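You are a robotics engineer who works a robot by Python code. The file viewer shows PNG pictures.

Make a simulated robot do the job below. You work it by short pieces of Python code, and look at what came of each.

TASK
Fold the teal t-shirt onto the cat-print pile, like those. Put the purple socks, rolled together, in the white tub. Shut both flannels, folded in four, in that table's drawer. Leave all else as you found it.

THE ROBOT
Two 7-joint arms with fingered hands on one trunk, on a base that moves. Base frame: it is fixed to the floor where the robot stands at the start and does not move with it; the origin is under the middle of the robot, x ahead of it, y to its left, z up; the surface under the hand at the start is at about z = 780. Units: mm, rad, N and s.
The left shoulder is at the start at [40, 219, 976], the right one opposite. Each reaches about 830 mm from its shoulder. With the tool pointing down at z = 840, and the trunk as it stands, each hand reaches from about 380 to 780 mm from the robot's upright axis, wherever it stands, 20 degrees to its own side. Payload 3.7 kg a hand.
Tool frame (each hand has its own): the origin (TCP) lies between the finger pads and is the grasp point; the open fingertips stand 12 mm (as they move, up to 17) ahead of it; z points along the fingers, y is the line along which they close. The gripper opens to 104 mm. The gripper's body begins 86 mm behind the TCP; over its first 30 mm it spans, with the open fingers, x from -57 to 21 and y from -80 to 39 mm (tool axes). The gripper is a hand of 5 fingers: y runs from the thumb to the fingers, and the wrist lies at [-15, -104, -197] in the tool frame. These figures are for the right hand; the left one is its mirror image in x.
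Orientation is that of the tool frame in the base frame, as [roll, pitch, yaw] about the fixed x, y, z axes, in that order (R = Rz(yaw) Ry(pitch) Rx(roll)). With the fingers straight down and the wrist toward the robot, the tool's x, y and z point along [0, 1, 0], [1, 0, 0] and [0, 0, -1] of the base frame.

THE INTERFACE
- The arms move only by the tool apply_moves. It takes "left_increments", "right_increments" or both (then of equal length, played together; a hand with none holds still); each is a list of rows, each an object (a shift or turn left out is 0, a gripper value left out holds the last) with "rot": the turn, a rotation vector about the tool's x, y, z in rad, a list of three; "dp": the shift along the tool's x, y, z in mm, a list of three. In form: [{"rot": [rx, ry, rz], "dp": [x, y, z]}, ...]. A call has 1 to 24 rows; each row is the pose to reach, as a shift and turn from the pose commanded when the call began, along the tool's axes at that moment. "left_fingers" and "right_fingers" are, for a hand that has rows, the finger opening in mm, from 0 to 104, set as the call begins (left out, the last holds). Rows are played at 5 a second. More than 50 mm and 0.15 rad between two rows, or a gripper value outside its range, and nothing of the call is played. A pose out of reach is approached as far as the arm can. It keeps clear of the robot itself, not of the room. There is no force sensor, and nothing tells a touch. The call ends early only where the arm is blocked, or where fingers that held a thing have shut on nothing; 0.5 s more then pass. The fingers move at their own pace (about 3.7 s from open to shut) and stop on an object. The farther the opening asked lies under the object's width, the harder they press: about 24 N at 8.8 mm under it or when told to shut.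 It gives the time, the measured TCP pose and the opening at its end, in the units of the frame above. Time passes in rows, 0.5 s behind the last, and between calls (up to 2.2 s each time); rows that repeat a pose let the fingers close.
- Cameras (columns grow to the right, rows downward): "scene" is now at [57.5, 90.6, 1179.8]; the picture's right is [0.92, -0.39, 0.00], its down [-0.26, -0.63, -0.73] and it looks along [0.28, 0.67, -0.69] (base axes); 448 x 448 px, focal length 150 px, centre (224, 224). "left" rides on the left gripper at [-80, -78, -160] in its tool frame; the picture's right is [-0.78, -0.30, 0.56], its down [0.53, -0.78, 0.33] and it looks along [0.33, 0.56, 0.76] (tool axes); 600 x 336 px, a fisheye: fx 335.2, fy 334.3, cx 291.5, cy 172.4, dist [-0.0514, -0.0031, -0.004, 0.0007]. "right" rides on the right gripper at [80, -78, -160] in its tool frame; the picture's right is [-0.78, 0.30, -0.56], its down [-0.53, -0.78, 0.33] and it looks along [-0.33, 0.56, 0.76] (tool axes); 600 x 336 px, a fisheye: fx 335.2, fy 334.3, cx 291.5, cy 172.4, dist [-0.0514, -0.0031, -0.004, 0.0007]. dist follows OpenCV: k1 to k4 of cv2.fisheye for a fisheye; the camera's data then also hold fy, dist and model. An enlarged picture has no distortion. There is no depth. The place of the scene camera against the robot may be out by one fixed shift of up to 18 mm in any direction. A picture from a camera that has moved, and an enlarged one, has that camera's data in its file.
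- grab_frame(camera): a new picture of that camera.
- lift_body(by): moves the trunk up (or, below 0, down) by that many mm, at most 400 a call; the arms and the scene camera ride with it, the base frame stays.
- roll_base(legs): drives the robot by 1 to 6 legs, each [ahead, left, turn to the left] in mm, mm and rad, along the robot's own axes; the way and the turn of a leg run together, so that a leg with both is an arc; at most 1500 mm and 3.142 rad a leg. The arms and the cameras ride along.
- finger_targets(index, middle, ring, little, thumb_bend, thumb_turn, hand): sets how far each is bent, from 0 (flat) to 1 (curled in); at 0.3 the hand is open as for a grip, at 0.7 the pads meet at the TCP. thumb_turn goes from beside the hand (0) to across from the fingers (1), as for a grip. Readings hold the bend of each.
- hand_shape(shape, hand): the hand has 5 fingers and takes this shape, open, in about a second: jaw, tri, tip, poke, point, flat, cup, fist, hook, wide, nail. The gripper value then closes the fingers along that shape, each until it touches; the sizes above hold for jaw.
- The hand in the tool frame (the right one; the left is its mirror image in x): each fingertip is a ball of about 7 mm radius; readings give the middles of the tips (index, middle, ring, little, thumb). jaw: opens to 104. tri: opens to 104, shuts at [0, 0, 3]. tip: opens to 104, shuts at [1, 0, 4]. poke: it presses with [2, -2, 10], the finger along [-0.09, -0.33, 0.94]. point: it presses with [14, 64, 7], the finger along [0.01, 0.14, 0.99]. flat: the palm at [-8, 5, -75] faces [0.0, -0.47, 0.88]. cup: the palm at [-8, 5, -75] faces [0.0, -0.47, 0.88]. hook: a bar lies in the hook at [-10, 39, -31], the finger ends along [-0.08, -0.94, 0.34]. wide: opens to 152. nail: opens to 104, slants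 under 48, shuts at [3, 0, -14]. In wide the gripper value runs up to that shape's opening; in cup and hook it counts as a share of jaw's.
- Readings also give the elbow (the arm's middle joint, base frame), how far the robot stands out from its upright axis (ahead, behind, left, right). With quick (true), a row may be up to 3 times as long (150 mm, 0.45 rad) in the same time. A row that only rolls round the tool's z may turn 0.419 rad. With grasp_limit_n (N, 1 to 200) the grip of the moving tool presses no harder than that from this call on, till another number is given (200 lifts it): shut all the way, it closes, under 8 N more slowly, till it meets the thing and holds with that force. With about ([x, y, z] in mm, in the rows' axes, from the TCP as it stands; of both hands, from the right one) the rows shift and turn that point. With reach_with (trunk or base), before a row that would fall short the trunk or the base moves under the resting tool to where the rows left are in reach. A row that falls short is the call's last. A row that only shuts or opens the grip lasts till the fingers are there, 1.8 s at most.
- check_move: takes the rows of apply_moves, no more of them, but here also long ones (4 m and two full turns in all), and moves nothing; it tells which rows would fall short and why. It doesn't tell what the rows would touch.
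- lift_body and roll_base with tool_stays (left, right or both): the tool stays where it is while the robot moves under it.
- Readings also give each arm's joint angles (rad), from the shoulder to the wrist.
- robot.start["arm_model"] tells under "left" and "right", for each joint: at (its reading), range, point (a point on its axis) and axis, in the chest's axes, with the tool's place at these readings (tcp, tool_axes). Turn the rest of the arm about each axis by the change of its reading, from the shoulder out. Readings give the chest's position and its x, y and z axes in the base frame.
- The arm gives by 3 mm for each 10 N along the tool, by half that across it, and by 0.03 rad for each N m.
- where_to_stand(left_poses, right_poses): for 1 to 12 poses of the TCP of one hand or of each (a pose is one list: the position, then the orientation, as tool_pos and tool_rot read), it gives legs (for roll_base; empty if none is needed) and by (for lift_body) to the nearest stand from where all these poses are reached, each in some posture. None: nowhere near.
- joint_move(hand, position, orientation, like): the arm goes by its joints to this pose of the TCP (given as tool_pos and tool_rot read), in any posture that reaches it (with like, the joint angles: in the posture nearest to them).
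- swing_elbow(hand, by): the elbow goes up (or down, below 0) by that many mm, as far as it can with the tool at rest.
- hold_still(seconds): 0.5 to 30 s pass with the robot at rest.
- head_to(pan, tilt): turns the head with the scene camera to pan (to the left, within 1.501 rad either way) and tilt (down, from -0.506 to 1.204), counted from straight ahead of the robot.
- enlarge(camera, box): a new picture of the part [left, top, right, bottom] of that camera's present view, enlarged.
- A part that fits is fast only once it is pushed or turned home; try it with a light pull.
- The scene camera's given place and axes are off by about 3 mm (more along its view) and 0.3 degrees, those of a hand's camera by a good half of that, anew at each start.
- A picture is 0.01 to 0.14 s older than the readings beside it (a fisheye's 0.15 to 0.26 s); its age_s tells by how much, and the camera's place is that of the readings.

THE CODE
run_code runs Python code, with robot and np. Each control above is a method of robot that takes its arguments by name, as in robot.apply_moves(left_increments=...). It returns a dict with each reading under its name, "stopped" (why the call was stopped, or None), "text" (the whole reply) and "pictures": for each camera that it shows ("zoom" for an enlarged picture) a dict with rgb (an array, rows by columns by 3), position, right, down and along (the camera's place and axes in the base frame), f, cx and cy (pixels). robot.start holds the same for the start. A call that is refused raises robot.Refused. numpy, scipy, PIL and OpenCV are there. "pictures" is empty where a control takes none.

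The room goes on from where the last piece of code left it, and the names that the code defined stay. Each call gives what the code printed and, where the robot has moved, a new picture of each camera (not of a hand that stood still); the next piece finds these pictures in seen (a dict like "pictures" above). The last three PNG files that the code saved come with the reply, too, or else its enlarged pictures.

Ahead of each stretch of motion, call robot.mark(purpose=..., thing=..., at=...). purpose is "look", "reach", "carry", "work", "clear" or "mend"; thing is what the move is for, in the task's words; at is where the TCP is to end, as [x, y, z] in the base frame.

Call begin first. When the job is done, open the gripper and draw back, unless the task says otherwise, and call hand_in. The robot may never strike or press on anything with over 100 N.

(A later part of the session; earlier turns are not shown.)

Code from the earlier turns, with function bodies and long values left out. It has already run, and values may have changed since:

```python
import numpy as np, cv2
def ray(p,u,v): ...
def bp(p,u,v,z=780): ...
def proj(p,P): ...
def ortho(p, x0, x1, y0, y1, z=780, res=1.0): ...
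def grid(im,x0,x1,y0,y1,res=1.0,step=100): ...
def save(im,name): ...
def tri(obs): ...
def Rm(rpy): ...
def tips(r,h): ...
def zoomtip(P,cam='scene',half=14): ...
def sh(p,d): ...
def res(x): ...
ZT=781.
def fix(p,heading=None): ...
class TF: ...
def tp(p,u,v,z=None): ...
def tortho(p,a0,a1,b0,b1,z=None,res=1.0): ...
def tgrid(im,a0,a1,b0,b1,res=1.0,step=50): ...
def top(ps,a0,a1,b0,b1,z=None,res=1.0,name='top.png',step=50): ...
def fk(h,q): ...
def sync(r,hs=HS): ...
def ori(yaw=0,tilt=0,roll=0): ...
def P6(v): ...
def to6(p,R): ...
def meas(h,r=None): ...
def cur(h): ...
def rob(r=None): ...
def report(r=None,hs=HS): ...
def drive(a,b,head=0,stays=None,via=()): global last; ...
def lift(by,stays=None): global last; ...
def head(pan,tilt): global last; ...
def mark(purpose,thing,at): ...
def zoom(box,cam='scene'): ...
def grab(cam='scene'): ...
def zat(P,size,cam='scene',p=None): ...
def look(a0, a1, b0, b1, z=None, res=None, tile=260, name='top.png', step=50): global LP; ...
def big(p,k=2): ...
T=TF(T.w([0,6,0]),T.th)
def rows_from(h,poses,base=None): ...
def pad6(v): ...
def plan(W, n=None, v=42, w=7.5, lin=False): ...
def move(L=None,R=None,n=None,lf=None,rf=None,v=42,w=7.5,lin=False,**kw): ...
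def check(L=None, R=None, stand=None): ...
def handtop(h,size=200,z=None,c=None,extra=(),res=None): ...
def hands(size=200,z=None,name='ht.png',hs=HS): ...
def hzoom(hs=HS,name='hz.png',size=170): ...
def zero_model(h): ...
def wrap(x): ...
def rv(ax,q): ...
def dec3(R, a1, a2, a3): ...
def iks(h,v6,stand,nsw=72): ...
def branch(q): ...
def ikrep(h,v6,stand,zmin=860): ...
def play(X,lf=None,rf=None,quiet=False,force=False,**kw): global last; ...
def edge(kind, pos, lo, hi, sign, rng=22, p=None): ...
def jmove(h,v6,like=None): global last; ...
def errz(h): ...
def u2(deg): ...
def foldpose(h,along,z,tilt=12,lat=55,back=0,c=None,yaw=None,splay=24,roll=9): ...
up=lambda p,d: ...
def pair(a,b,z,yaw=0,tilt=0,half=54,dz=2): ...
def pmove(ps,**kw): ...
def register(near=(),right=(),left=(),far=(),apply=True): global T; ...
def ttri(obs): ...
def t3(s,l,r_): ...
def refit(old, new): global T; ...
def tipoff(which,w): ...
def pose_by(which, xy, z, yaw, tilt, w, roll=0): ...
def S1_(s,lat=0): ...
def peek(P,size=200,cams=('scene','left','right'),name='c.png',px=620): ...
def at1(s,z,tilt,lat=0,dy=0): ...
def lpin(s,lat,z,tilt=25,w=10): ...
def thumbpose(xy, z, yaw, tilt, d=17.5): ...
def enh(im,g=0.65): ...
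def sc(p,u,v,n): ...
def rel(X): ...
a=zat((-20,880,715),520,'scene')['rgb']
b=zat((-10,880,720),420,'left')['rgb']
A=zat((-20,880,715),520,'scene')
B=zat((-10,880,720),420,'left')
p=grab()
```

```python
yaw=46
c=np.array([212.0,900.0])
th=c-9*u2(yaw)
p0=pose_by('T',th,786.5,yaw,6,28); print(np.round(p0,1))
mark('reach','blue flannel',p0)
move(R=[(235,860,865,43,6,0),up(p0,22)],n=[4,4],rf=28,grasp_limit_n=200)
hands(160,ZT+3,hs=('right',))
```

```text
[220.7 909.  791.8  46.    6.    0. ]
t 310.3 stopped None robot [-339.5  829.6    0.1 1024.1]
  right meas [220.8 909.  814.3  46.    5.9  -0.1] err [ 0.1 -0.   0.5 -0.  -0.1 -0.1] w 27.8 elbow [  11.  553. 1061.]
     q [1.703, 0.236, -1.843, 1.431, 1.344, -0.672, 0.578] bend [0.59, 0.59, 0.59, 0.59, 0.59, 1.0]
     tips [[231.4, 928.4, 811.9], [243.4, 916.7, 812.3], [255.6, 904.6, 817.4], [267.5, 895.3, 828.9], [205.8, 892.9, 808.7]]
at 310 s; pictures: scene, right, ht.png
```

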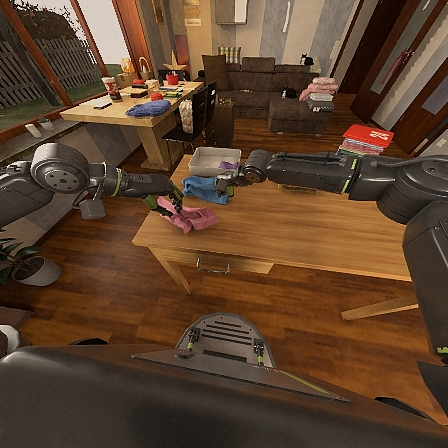

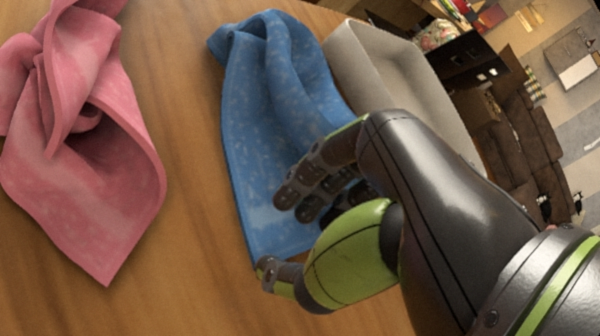

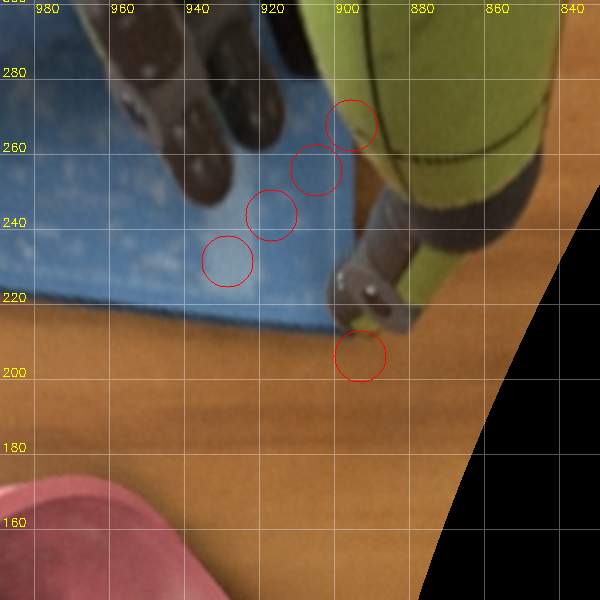

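```python
th=np.array([205.0,888.5])
p0=pose_by('T',th,786.5,yaw,6,28)
mark('reach','blue flannel',p0)
move(R=[up(p0,8),p0],n=[1,2],quiet=True)
F=th+u2(yaw)*43
ws=[22,16,10,5,1,0,0]
P=[pose_by('F',F-u2(yaw)*k,790,yaw,t,w) for w,t,k in zip(ws,[7,8,9,9,9,8,8],[0,1,2,3,4,4,4])]
move(R=P,n=[1]*len(P),rf=0,lin=True,grasp_limit_n=16)
mark('carry','blue flannel',(235,800,1120))
move(R=[(228,908,830,47,8,0)],n=[3])
peek((230,915,815),200,px=660)
```

```text
t 313.0 stopped None robot [-339.5  829.7    0.1 1023.2]
  right meas [226.9 910.1 794.9  46.    8.5   0. ] err [ 0.7 -0.4  2.5  0.   0.5  0. ] w 0.0 elbow [  11.  552. 1048.]
     q [1.669, 0.243, -1.871, 1.429, 1.255, -0.595, 0.634] bend [0.7, 0.72, 0.72, 0.72, 0.7, 1.0]
     tips [[224.8, 916.4, 790.4], [235.5, 902.8, 790.9], [246.9, 891.5, 795.4], [257.0, 880.9, 807.0], [224.4, 907.2, 790.0]]
t 314.3 stopped None robot [-339.5  829.6    0.1 1023.2]
  right meas [228.2 907.6 830.6  46.9   8.3   0. ] err [ 0.2 -0.4  0.6 -0.1  0.3  0. ] w 0.0 elbow [   9.  546. 1064.]
     q [1.717, 0.258, -1.826, 1.433, 1.365, -0.646, 0.536] bend [0.68, 0.71, 0.71, 0.71, 0.7, 1.0]
     tips [[227.7, 915.6, 826.0], [238.5, 901.6, 825.7], [250.9, 890.7, 831.1], [261.3, 881.2, 842.5], [226.3, 904.9, 827.3]]
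at 315 s; pictures: scene, right, c.png
```

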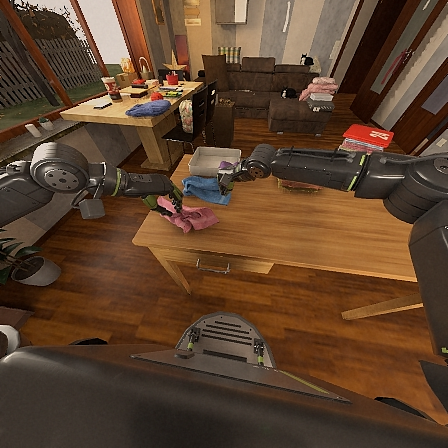

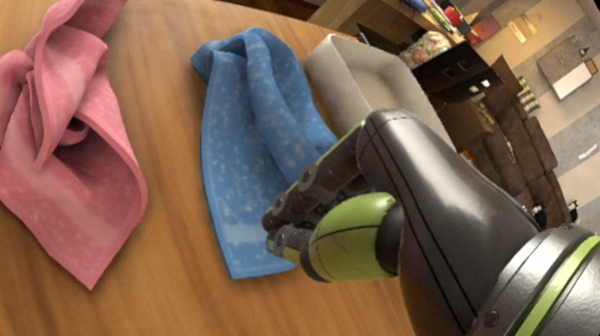

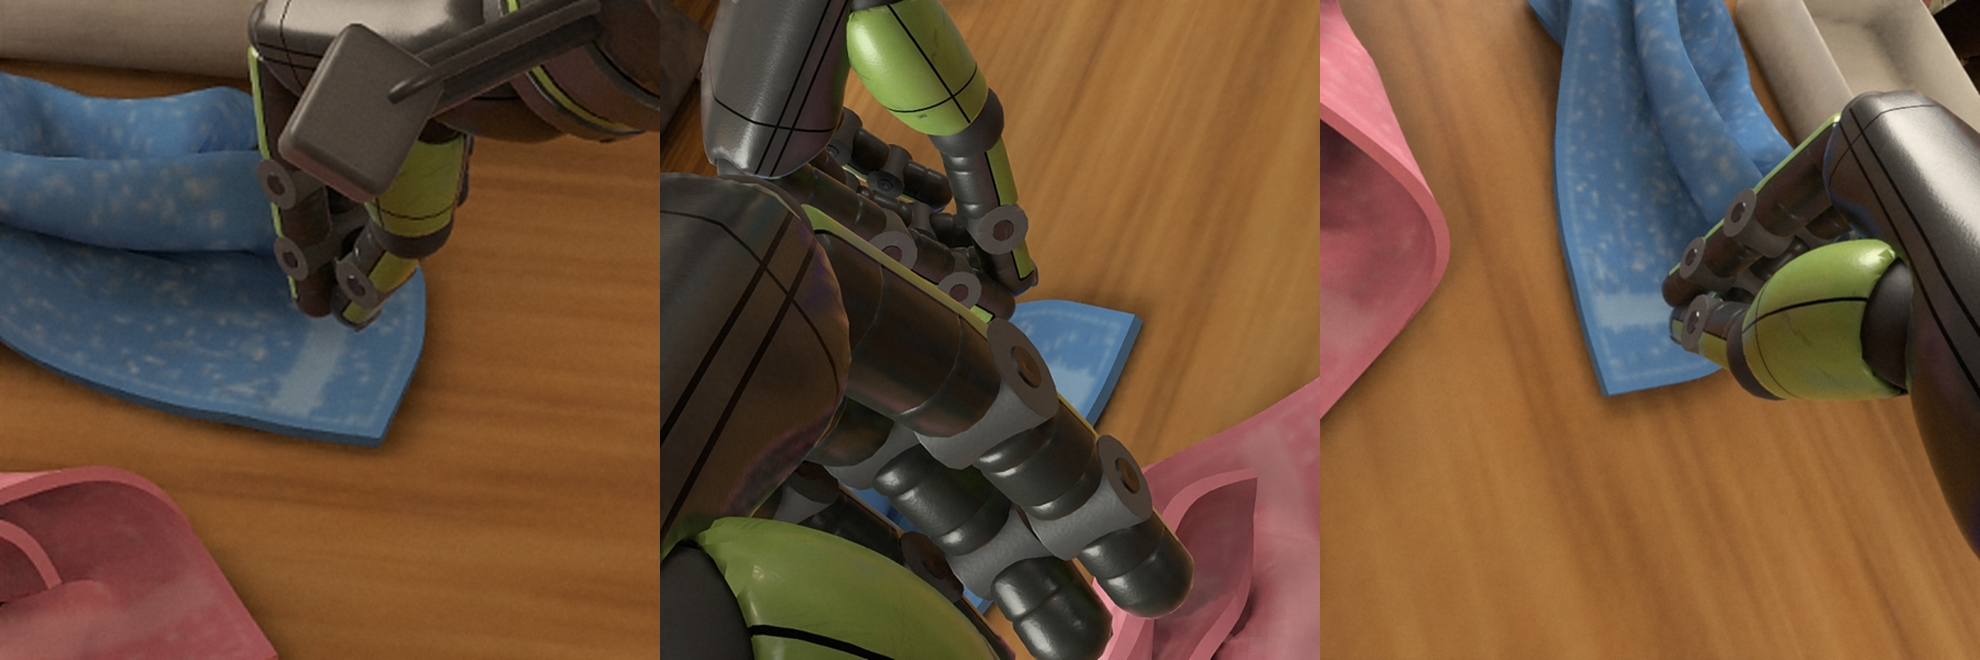

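```python
p=zat((205,890,785),120,'scene'); q=zat((205,890,785),140,'right')
save(np.hstack([top([p],140,280,820,960,z=ZT+2,res=0.25,name=None,step=20),top([q],140,280,820,960,z=ZT+2,res=0.25,name=None,step=20)]),'s1.png')
```

```text
at 315 s; pictures: s1.png
```

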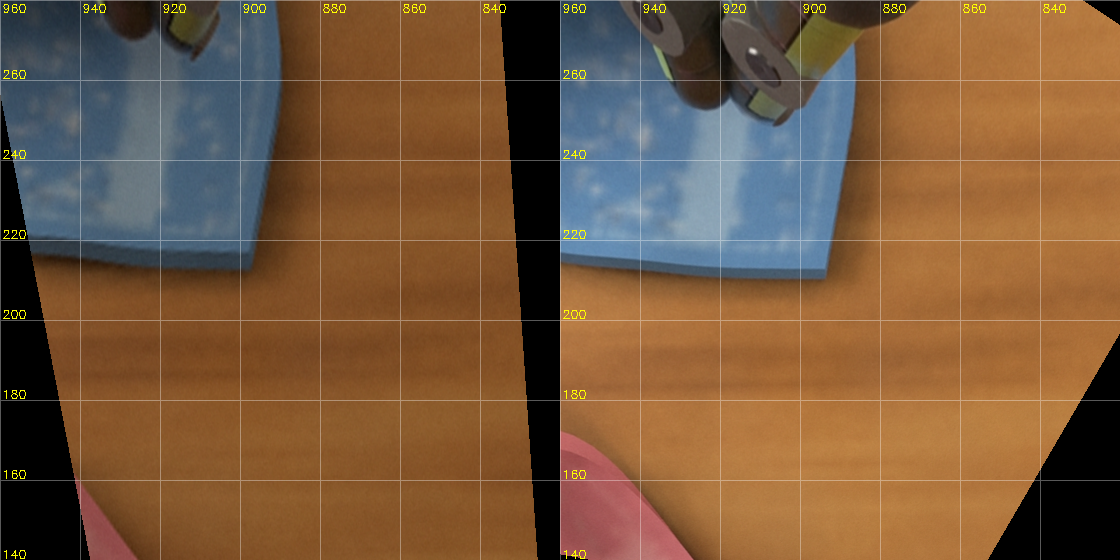

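```python
def pinch_rows(F,yaw,w0,zT,zF,step=5.6,lead=3.0,tmax=18,which='F'):
    # rows for closing from w0 with one side (F or T) standing still; thumb tip kept at zT, finger tips at zF
    ws=list(np.arange(w0-step-lead,0,-step))+[0,0]; P=[]
    for w in ws:
        t=float(np.clip(np.degrees(np.arcsin(np.clip((zF-zT+0.5)/(w+16),-1,1))),-tmax,tmax))
        P.append(pose_by(which,F,zF if which=='F' else zT,yaw,t,w))
    return P
yaw=46; w0=52
th=np.array([205.0,888.0]); F=th+u2(yaw)*(w0+16)
p0=pose_by('T',th,783.5,yaw,4.5,w0)
mark('mend','blue flannel',p0)
move(R=[up(p0,26),up(p0,18),p0],n=[4,4,3],rf=w0,grasp_limit_n=200)
P=pinch_rows(F,yaw,w0,783.5,788)
move(R=P,n=[1]*len(P),rf=0,lin=True,grasp_limit_n=20)
peek((240,925,800),160,px=660)
```

```text
t 317.3 stopped None robot [-339.5  829.6    0.1 1024.6]
  right meas [228.8 911.7 794.7  46.2   4.7  -0.2] err [ 0.5 -0.5  5.5  0.2  0.2 -0.2] w 52.2 elbow [  13.  566. 1051.]
     q [1.67, 0.195, -1.861, 1.351, 1.382, -0.656, 0.515] bend [0.5, 0.5, 0.5, 0.51, 0.5, 1.0]
     tips [[247.5, 940.1, 794.0], [259.2, 927.7, 794.1], [271.3, 915.6, 797.8], [282.4, 906.7, 810.5], [205.7, 887.4, 789.3]]
t 319.7 stopped None robot [-339.5  829.6    0.1 1024.4]
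  right meas [244.6 930.3 801.4  46.   17.5  -0.1] err [-1.6 -0.3 12.5  0.  -0.5 -0.1] w 12.2 elbow [  13.  553. 1031.]
     q [1.609, 0.236, -1.847, 1.407, 1.004, -0.48, 0.803] bend [0.7, 0.72, 0.72, 0.72, 0.55, 1.0]
     tips [[243.0, 937.9, 798.4], [252.8, 922.9, 797.5], [264.2, 911.0, 801.5], [274.5, 899.6, 814.0], [223.8, 908.5, 789.4]]
at 320 s; pictures: scene, right, c.png
```

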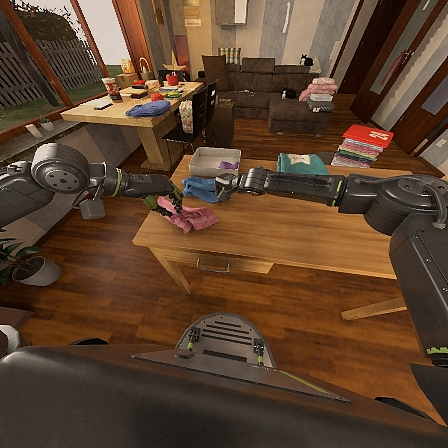

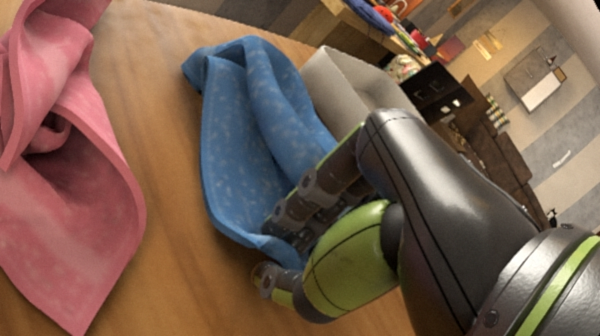

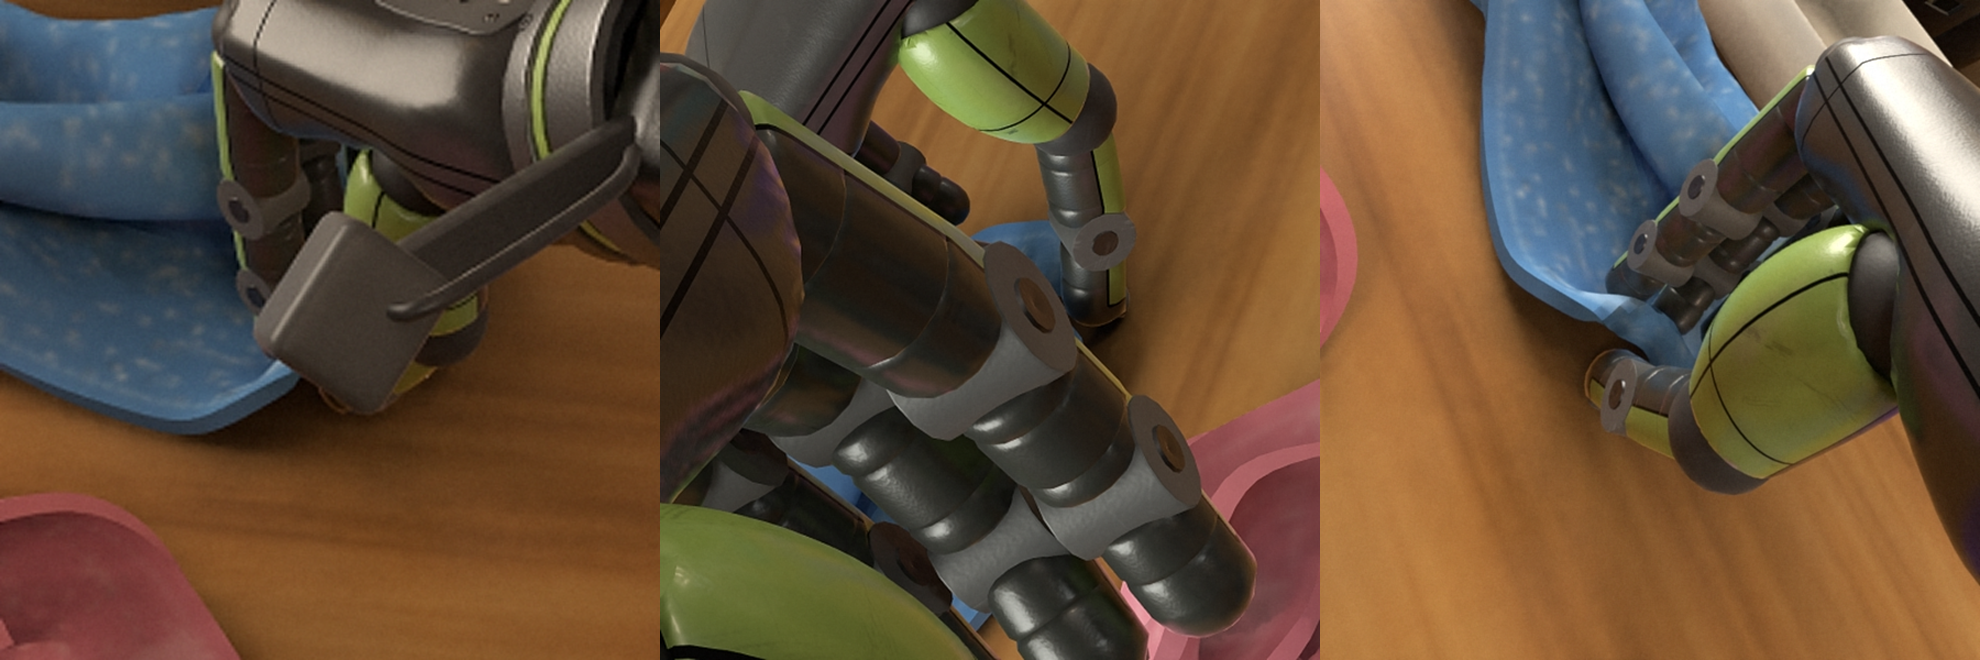

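```python
c=cur('right'); print(c)
P=[(242,927,796,46,13,0),(240,925,798,46,10,0),(240,925,799,46,10,0),(240,925,799,46,10,0)]
move(R=P,n=[1,1,1,1],lin=True)
mark('carry','blue flannel',(235,800,1120))
move(R=[(240,920,835,47,10,0)],n=[3])
peek((240,925,820),180,px=660)
```

```text
[246.20017989 930.66403521 788.85656185  46.          18.           0.        ]
t 321.4 stopped None robot [-339.5  829.6    0.1 1024.4]
  right meas [240.3 924.2 799.6  45.9  10.1  -0.1] err [ 0.3 -0.8  0.6 -0.1  0.1 -0.1] w 0.0 elbow [  13.  568. 1055.]
     q [1.689, 0.187, -1.913, 1.358, 1.29, -0.538, 0.63] bend [0.71, 0.72, 0.72, 0.72, 0.62, 1.0]
     tips [[235.8, 928.8, 795.7], [246.9, 916.8, 794.7], [259.4, 904.7, 799.0], [271.1, 894.4, 811.9], [229.2, 914.8, 794.8]]
t 322.3 stopped None robot [-339.5  829.6    0.1 1024.4]
  right meas [239.9 919.3 836.2  46.8  10.   -0.1] err [-0.1 -0.7  1.2 -0.2  0.  -0.1] w 0.0 elbow [  10.  559. 1072.]
     q [1.74, 0.216, -1.864, 1.377, 1.393, -0.592, 0.532] bend [0.71, 0.72, 0.72, 0.72, 0.62, 1.0]
     tips [[235.3, 923.8, 832.3], [246.6, 911.9, 831.3], [259.3, 900.1, 835.6], [271.2, 889.9, 848.4], [229.0, 909.6, 831.4]]
at 322 s; pictures: scene, right, c.png
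```

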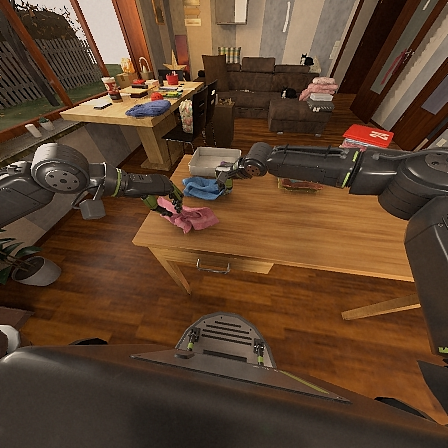

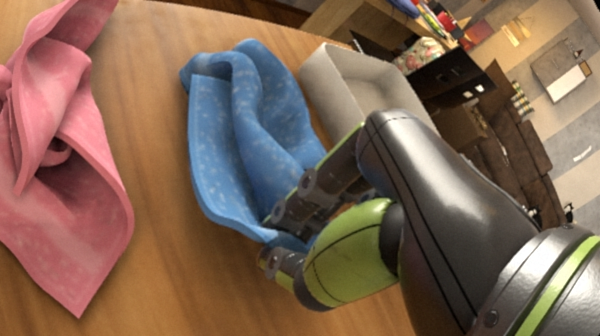

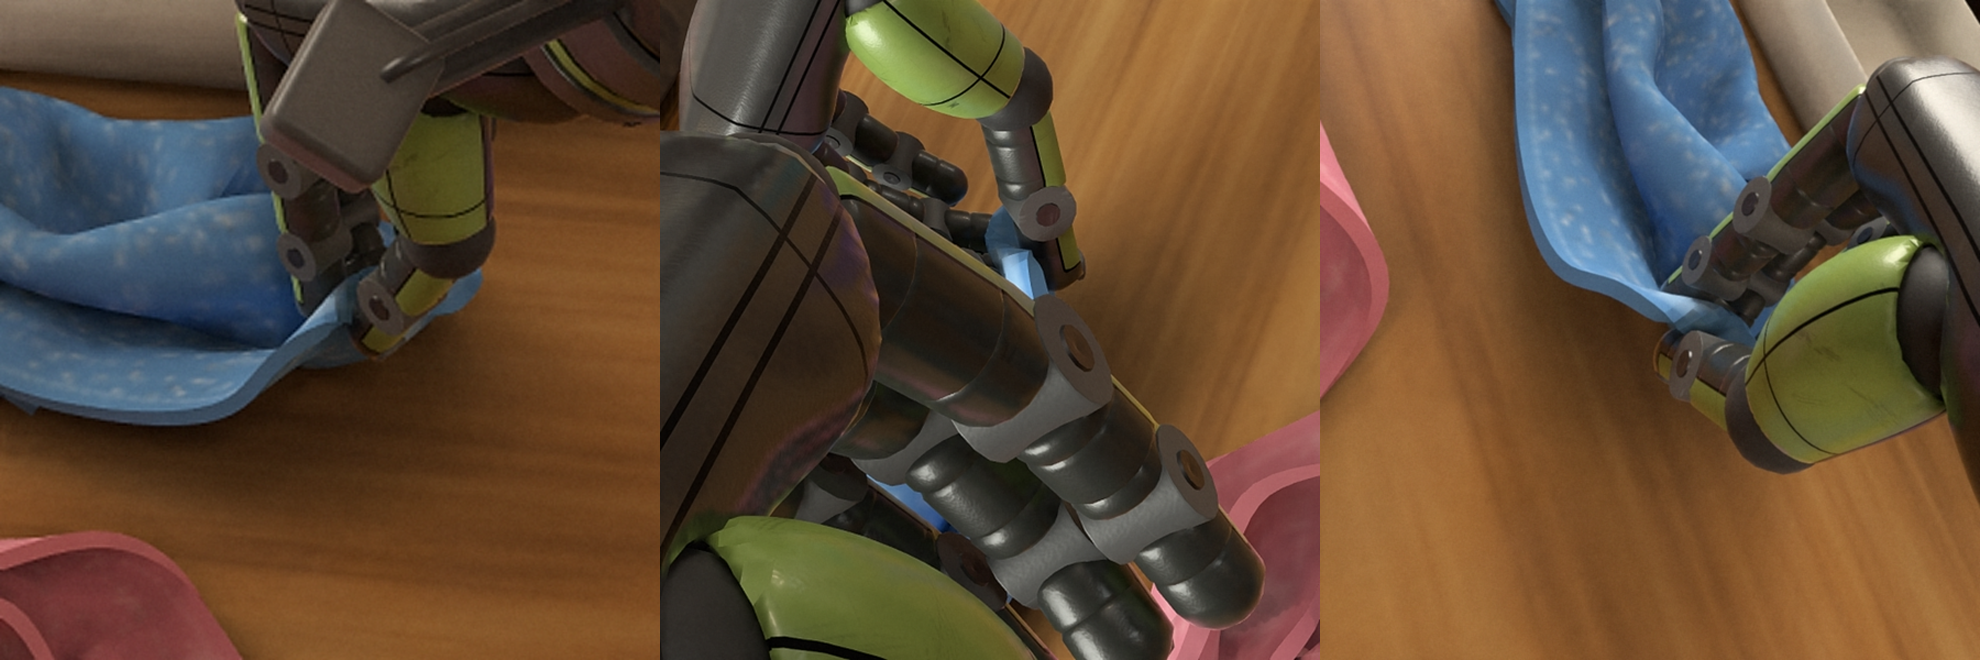

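```python
P=[(248,895,930,48,14,0),(250,840,1060,50,22,0),(245,790,1165,52,30,0)]
mark('carry','blue flannel',P[-1])
move(R=P,n=[3,4,4])
peek((245,790,980),520,px=660)
```

```text
t 325.5 stopped None robot [-339.5  829.6    0.1 1024.2]
  right meas [ 244.7  789.1 1165.4   51.9   30.1   -0.1] err [-0.3 -0.9  0.4 -0.1  0.1 -0.1] w 0.0 elbow [ -53.  453. 1148.]
     q [2.019, 0.574, -1.421, 1.3, 1.957, -0.869, -0.098] bend [0.71, 0.71, 0.72, 0.72, 0.62, 1.0]
     tips [[240.6, 794.3, 1161.8], [254.3, 784.8, 1161.0], [265.9, 771.9, 1164.6], [275.8, 759.3, 1176.9], [236.2, 780.6, 1155.9]]
at 327 s; pictures: scene, right, c.png
```

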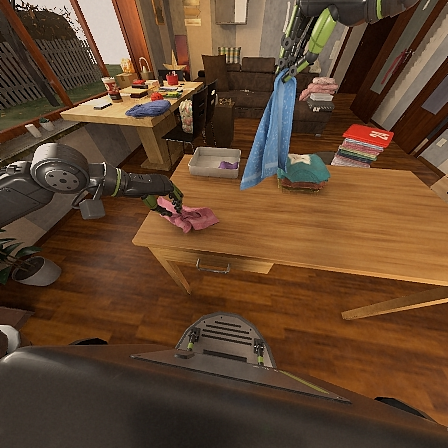

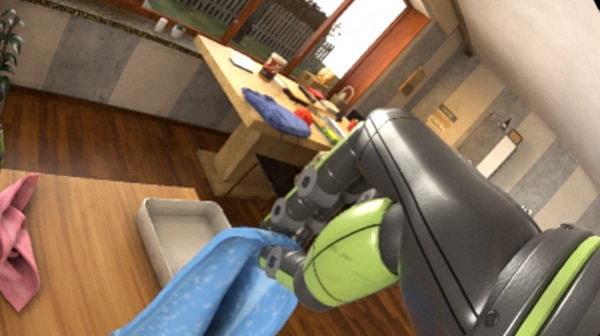

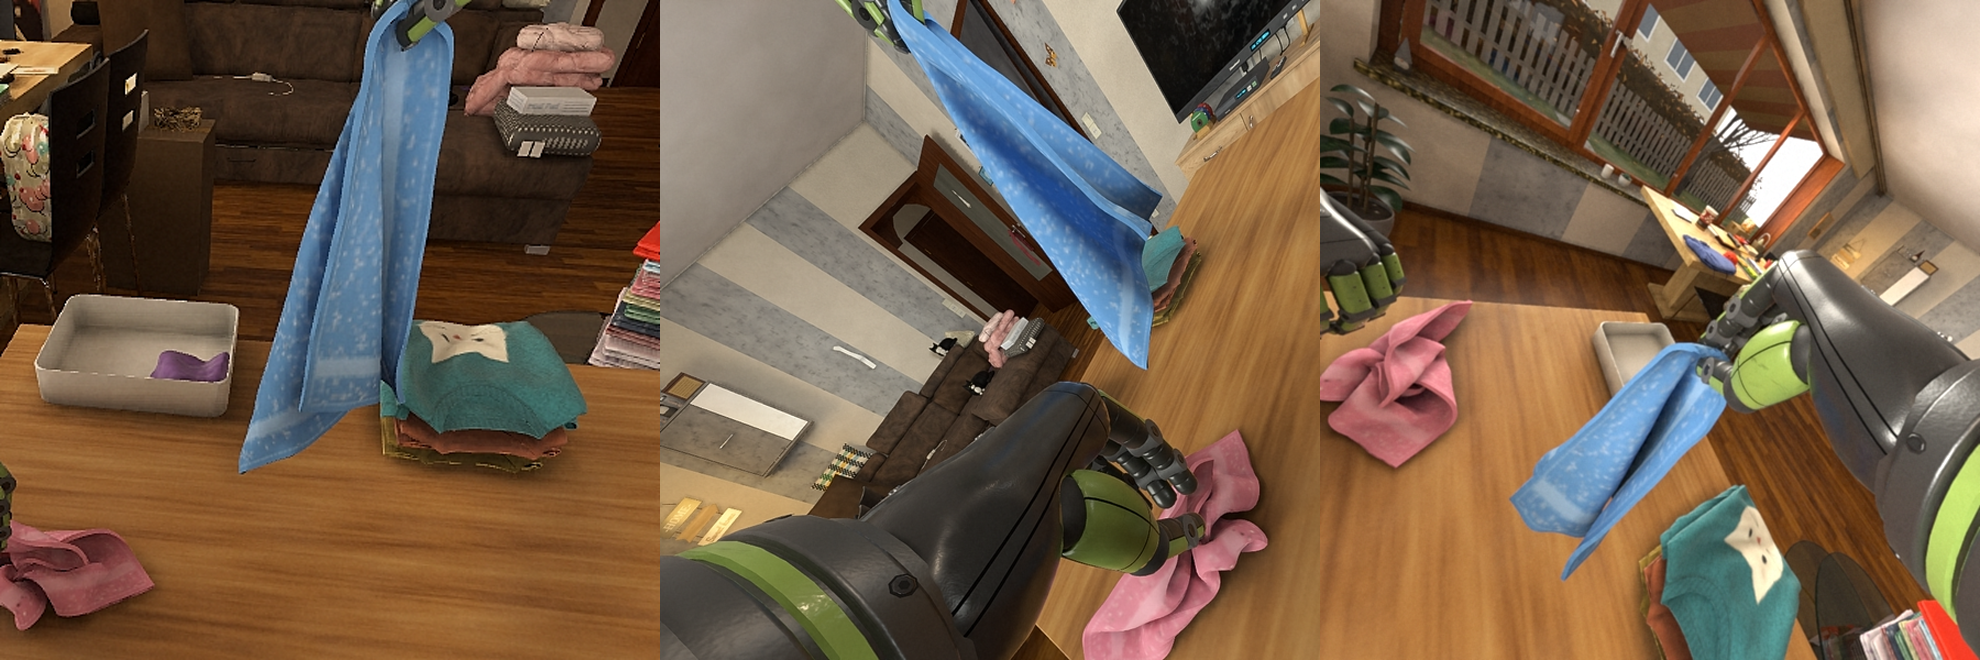

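```python
A=zat((230,800,900),260,'scene'); B=zat((230,800,900),260,'left'); C=zat((230,800,900),260,'right')
save(np.hstack([cv2.resize(p['rgb'],(660,660),interpolation=cv2.INTER_CUBIC) for p in (A,B,C)]),'c.png')
```

```text
at 331 s; pictures: c.png
```

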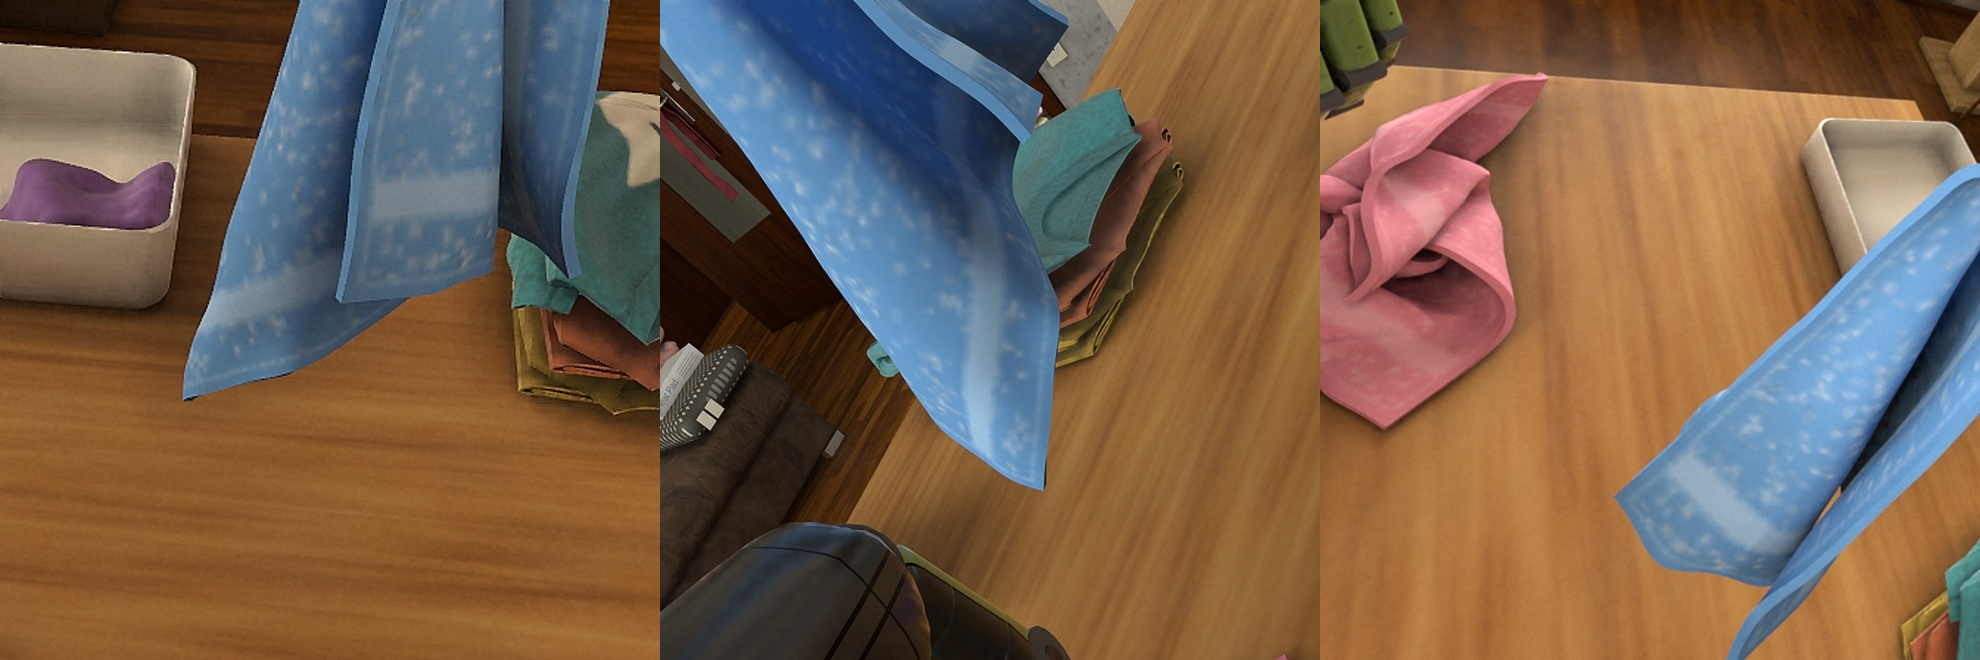

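```python
m=meas('right')[:3]
for nm,obs in dict(C4=[sc(A,341,300,660),sc(B,366,141,660),sc(C,298,497,660)],
                   C4fold=[sc(A,492,273,660),sc(B,378,94,660),sc(C,455,585,660)],
                   C2=[sc(A,574,276,660),sc(B,405,22,660),sc(C,412,660,660)],
                   C3=[sc(A,186,398,660),sc(B,384,488,660)]).items():
    X,r_=ttri(obs); print(nm,X,r_,'dist from TCP',np.linalg.norm(X-m).round())
```

```text
C4 [171.7 797.1 950.2] [7.1 1.9 5.6] dist from TCP 227.0
C4fold [216.6 738.5 941.4] [10.   8.3  7.3] dist from TCP 231.0
C2 [195.6 721.4 953.8] [4.3 5.1 3.7] dist from TCP 228.0
C3 [238.5 852.8 846.6] [4.8 4.8] dist from TCP 325.0
at 331 s; pictures: none, as the robot has not moved
```

```python
st=tuple(rob())
pre=(148,829,973,37,0,-85); g=(183,783,972,37,0,-85)
for p in (pre,g): ikrep('left',p,st)
ikrep('left',(190,838,1070,0,15,0),st); ikrep('right',(190,632,1070,5,15,30),st)
ikrep('left',(100,838,1030,0,15,0),st); ikrep('right',(100,632,1030,5,15,30),st)
ikrep('left',(120,838,800,0,0,0),st); ikrep('right',(120,632,800,40,0,0),st)
r=check([(95,930,945,-8,8,-40),pre,g])
```

```text
left [148, 829, 973, 37, 0, -85] D=279  | N- m=0.72 q=[0.6, 0.3, -0.8, 2.3, -0.2, -1.3, 2.2]
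left [183, 783, 972, 37, 0, -85] D=331  | N+ m=0.03 q=[0.4, -0.1, -0.6, 2.1, 2.8, 1.1, -1.3] | N- m=0.63 q=[0.7, 0.2, -0.9, 2.1, -0.3, -1.2, 2.3]
left [190, 838, 1070, 0, 15, 0] D=441  | N+ m=0.66 q=[2.3, 0.3, -1.8, 1.7, -1.8, 1.3, -1.8] | N- m=0.66 q=[2.3, 0.3, -1.8, 1.7, 1.4, -1.3, 1.4]
right [190, 632, 1070, 5, 15, 30] D=410  | N+ m=0.69 q=[1.7, 1.1, -1.2, 1.8, -1.6, 1.1, -2.3] | N- m=1.02 q=[1.9, 1.1, -1.4, 1.8, 1.6, -1.0, 0.8] | F+ m=0.44 q=[-0.6, 2.1, 0.9, 1.8, -1.2, 0.6, -2.4] | F- m=0.44 q=[-0.6, 2.1, 0.9, 1.8, 1.9, -0.6, 0.7]
left [100, 838, 1030, 0, 15, 0] D=357  | N+ m=0.59 q=[2.3, 0.4, -1.8, 2.0, -1.8, 1.4, -1.5] | N- m=0.59 q=[2.3, 0.4, -1.8, 2.0, 1.4, -1.4, 1.7]
right [100, 632, 1030, 5, 15, 30] D=315  | N+ m=0.86 q=[2.1, 1.3, -1.6, 2.2, -1.6, 0.9, -2.1] | N- m=1.03 q=[1.7, 1.3, -1.2, 2.2, 1.5, -1.0, 1.0] | F+ m=0.67 q=[-0.3, 1.9, 0.7, 2.2, -1.4, 0.7, -2.2] | F- m=0.67 q=[-0.3, 1.9, 0.7, 2.2, 1.7, -0.7, 1.0]
left [120, 838, 800, 0, 0, 0] D=371  | N+ m=0.67 q=[1.8, 0.3, -1.9, 2.0, -2.1, 1.3, -1.4] | N- m=0.67 q=[1.8, 0.3, -1.9, 2.0, 1.0, -1.3, 1.8]
right [120, 632, 800, 40, 0, 0] D=354  | N+ m=0.23 q=[2.1, 1.0, -2.3, 2.0, -1.7, 0.6, -2.8] | N- m=1.07 q=[1.4, 1.1, -1.5, 2.0, 1.3, -0.9, 0.3] | F+ m=0.27 q=[-0.9, 2.3, 0.6, 2.0, -1.6, 0.4, -2.7] | F- m=0.27 q=[-0.9, 2.3, 0.6, 2.0, 1.5, -0.4, 0.4]
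every row is in reach
left fingertips at the last pose, as now bent (base frame): [[419.0, 628.0, 978.0], [418.0, 629.0, 961.0], [413.0, 633.0, 945.0], [403.0, 642.0, 931.0], [404.0, 608.0, 972.0]]
at 332 s; pictures: scene
```

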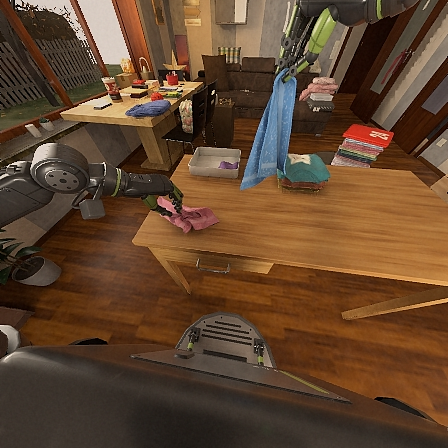

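```python
def Dof(h,v6,stand=None):
    s=rob() if stand is None else stand
    p,R=P6(v6); w=p+R@np.array([15 if h=='left' else -15,-104,-197.]); w=T.t(w)
    sh=np.r_[np.array(s[:2])+40*u2(s[2])+(219 if h=='left' else -219)*u2(s[2]+90),s[3]]
    return round(float(np.linalg.norm(w-sh)))
way=[(120,960,935,-25,8,-20),(150,885,965,8,3,-55),(156,833,973,28,0,-80)]
X=plan({'left':way})['left']; print(len(X),[Dof('left',x) for x in X])
mark('reach','blue flannel',(181,783,972))
move(L=way,lf=34)
peek((172,797,965),170,px=660)
```

```text
17 [303, 318, 332, 342, 349, 351, 352, 350, 345, 338, 330, 320, 311, 302, 295, 290, 288]
t 336.3 stopped None robot [-339.5  829.6    0.1 1024.2]
  left meas [155.5 831.4 973.   27.9   0.2 -79.9] err [-0.5 -1.6  0.  -0.1  0.2  0.1] w 32.0 elbow [ -88. 1203.  845.]
     q [0.82, 0.562, -0.874, 2.306, 0.091, -1.168, 2.34] bend [0.57, 0.57, 0.57, 0.57, 0.58, 1.0]
     tips [[179.3, 837.7, 978.3], [177.4, 841.3, 960.9], [174.9, 846.2, 945.3], [171.0, 861.3, 932.9], [134.5, 817.6, 972.7]]
at 337 s; pictures: scene, left, c.png
```

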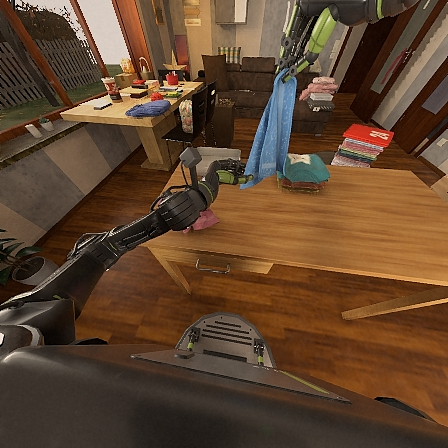

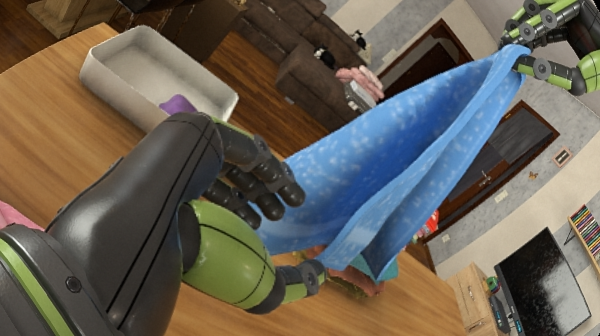

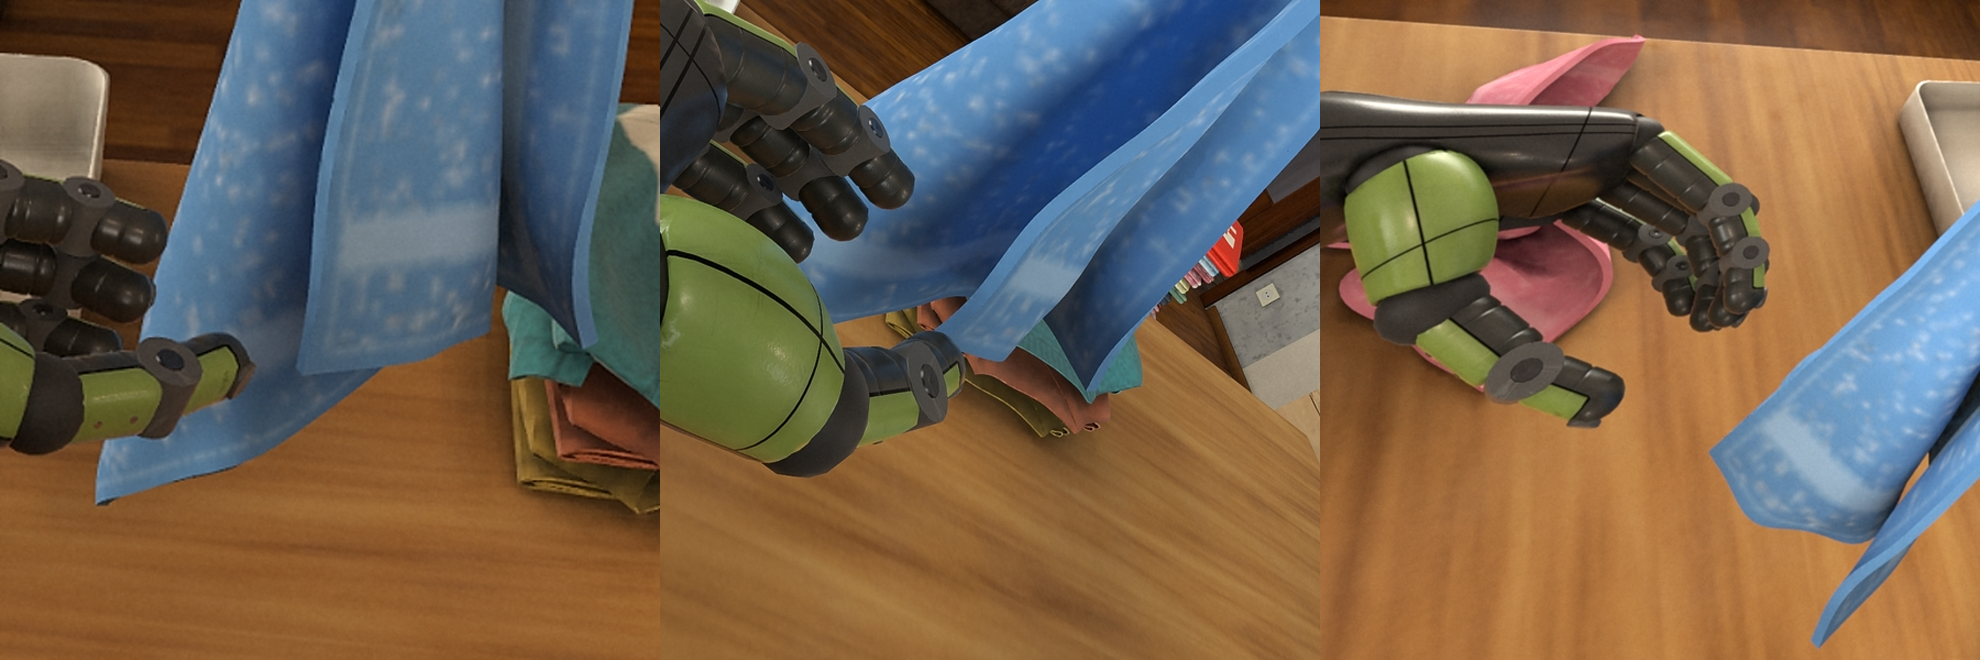

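```python
A,B,C=[zat((172,797,965),170,c) for c in ('scene','left','right')]
for nm,obs in dict(C4=[sc(A,302,372,660),sc(C,392,455,660),sc(B,274,342,660)],
                   stripeL=[sc(A,340,250,660),sc(C,440,425,660),sc(B,362,268,660)],
                   thumb=[sc(A,222,365,660),sc(C,275,398,660),sc(B,275,358,660)],
                   index=[sc(A,138,232,660),sc(C,420,290,660),sc(B,228,183,660)]).items():
    print(nm,*ttri(obs))
```

```text
C4 [169.9 796.2 949.9] [5.5 3.4 3.1]
stripeL [177.5 792.8 982.3] [4.7 3.6 1.4]
thumb [133.3 821.5 976. ] [3.  2.  1.4]
index [174.5 845.2 983.4] [3.9 1.6 3.6]
at 337 s; pictures: 1225_zoom.png, 1227_zoom.png, 1229_zoom.png
```

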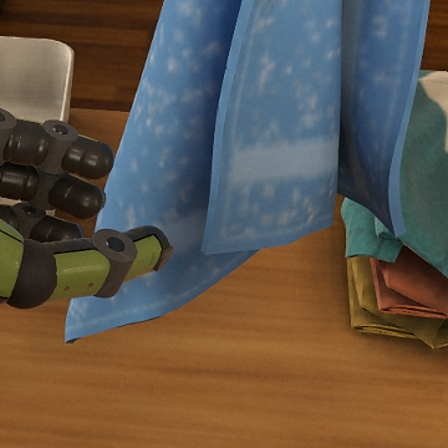

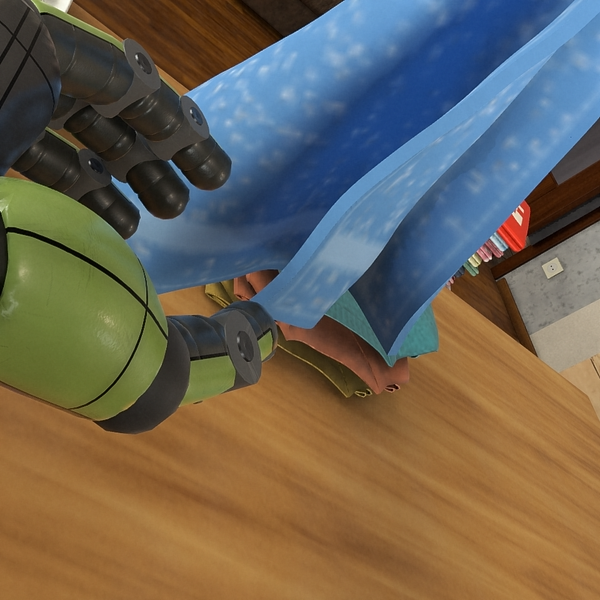

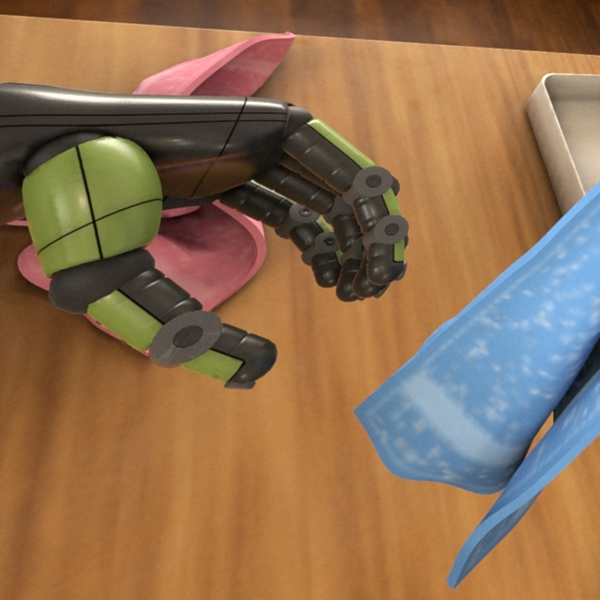

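```python
g=(179,776,968,25,0,-82)
mark('reach','blue flannel',g)
move(L=[(168,803,970,26,0,-81),g],n=[2,2],quiet=True)
move(L=[g],n=[5],lf=0,grasp_limit_n=20)
peek((178,785,968),170,px=660)
```

```text
t 341.1 stopped None robot [-339.5  829.6    0.1 1024.6]
  left meas [178.4 776.  968.4  25.3  -0.1 -81.9] err [-0.6  0.   0.4  0.3 -0.1  0.1] w 0.0 elbow [ -68. 1156.  836.]
     q [0.845, 0.4, -0.932, 2.133, 0.021, -1.084, 2.335] bend [0.67, 0.71, 0.72, 0.72, 0.7, 1.0]
     tips [[184.6, 773.0, 971.9], [179.2, 773.3, 954.8], [177.4, 778.1, 941.4], [173.3, 793.3, 928.3], [172.6, 768.2, 968.8]]
at 341 s; pictures: scene, left, c.png
```

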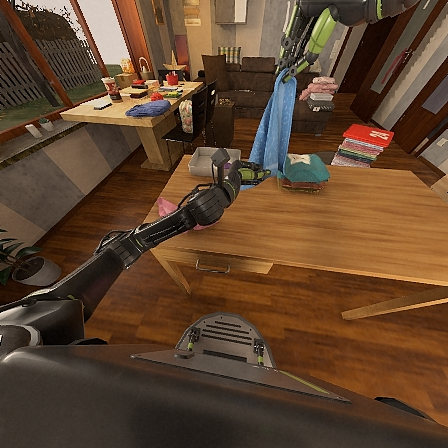

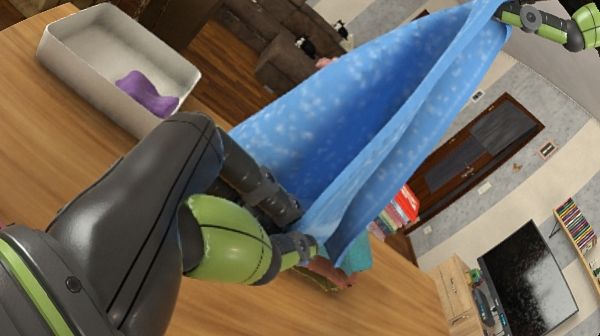

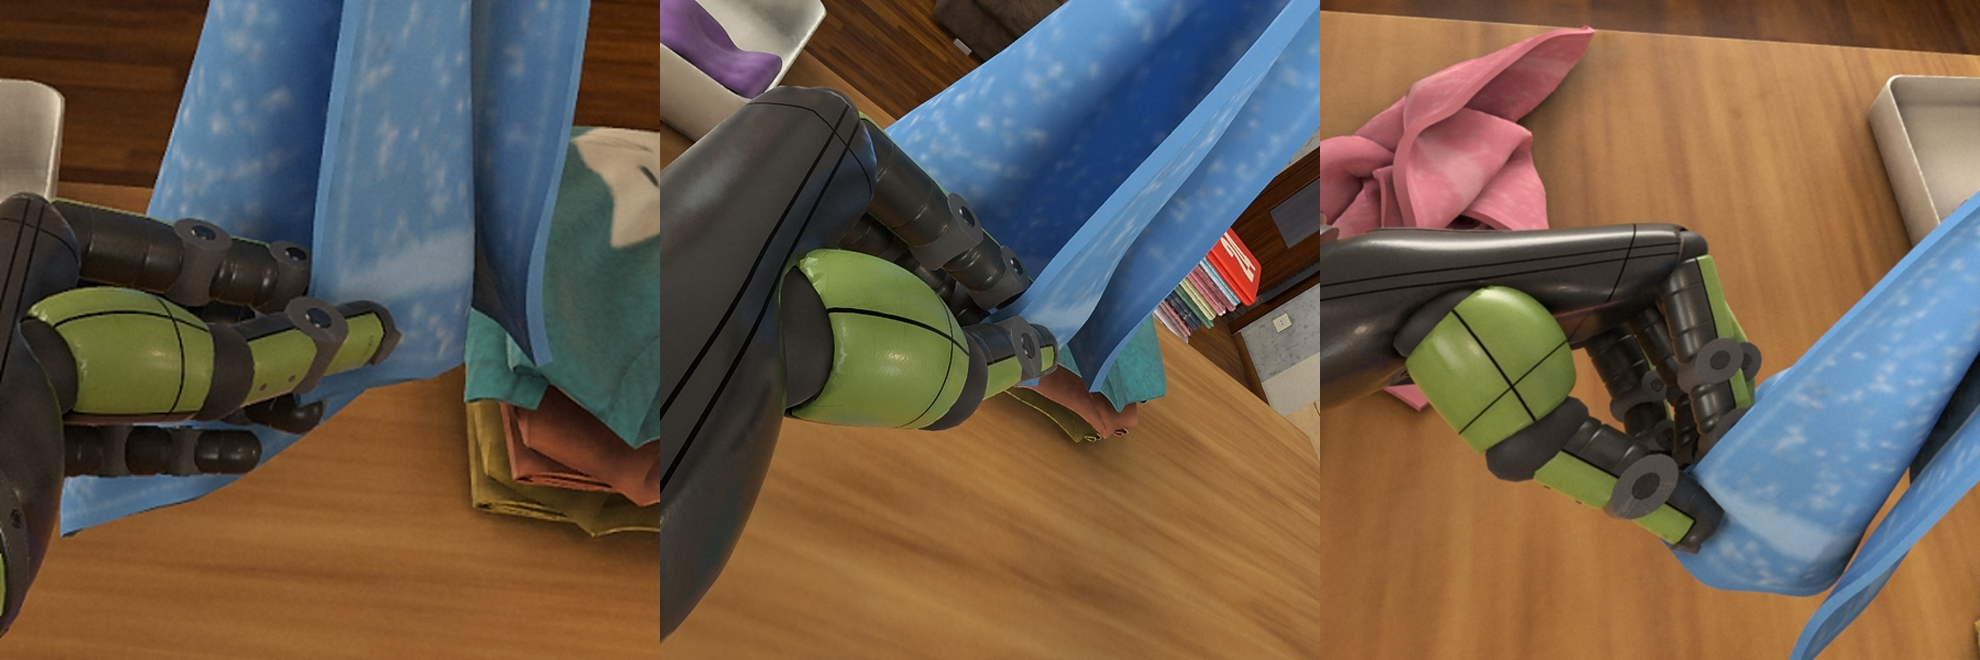

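```python
PL=[(168,802,992,18,3,-58),(140,830,1028,8,7,-30),(112,836,1050,0,10,-6)]
PR=[(212,700,1150,38,25,12),(160,648,1102,22,20,24),(112,634,1050,8,15,30)]
X=plan({'left':PL,'right':PR}); print(len(X['left']),[round(float(np.linalg.norm(a[:3]-b[:3]))) for a,b in zip(X['left'],X['right'])],min(Dof('left',x) for x in X['left']),min(Dof('right',x) for x in X['right']))
mark('work','blue flannel',PR[-1])
move(L=PL,R=PR)
peek((112,735,940),420,px=660)
```

```text
12 [201, 196, 194, 193, 193, 194, 196, 197, 198, 199, 201, 202] 330 342
t 344.6 stopped None robot [-339.5  829.6    0.1 1024.1]
  left meas [ 111.2  835.2 1050.5   -0.1   10.2   -5.9] err [-0.8 -0.8  0.5 -0.1  0.2  0.1] w 0.0 elbow [ -14. 1147. 1123.]
     q [1.876, 0.379, -1.204, 1.932, 1.173, -1.787, 1.468] bend [0.67, 0.71, 0.72, 0.72, 0.7, 1.0]
     tips [[118.3, 830.5, 1047.2], [111.8, 847.8, 1044.5], [112.0, 862.0, 1046.3], [112.7, 878.4, 1058.5], [105.2, 834.0, 1045.1]]
  right meas [ 110.9  633.  1050.4    8.2   15.    30. ] err [-1.1 -1.   0.4  0.2  0.   0. ] w 0.0 elbow [-209.  310. 1076.]
     q [2.077, 1.297, -1.571, 2.089, 1.695, -0.913, 0.871] bend [0.71, 0.71, 0.72, 0.72, 0.62, 1.0]
     tips [[109.4, 640.3, 1050.1], [114.4, 627.1, 1041.7], [117.1, 610.2, 1036.6], [122.0, 591.0, 1040.3], [96.2, 631.6, 1045.1]]
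at 346 s; pictures: scene, right, left, c.png
```

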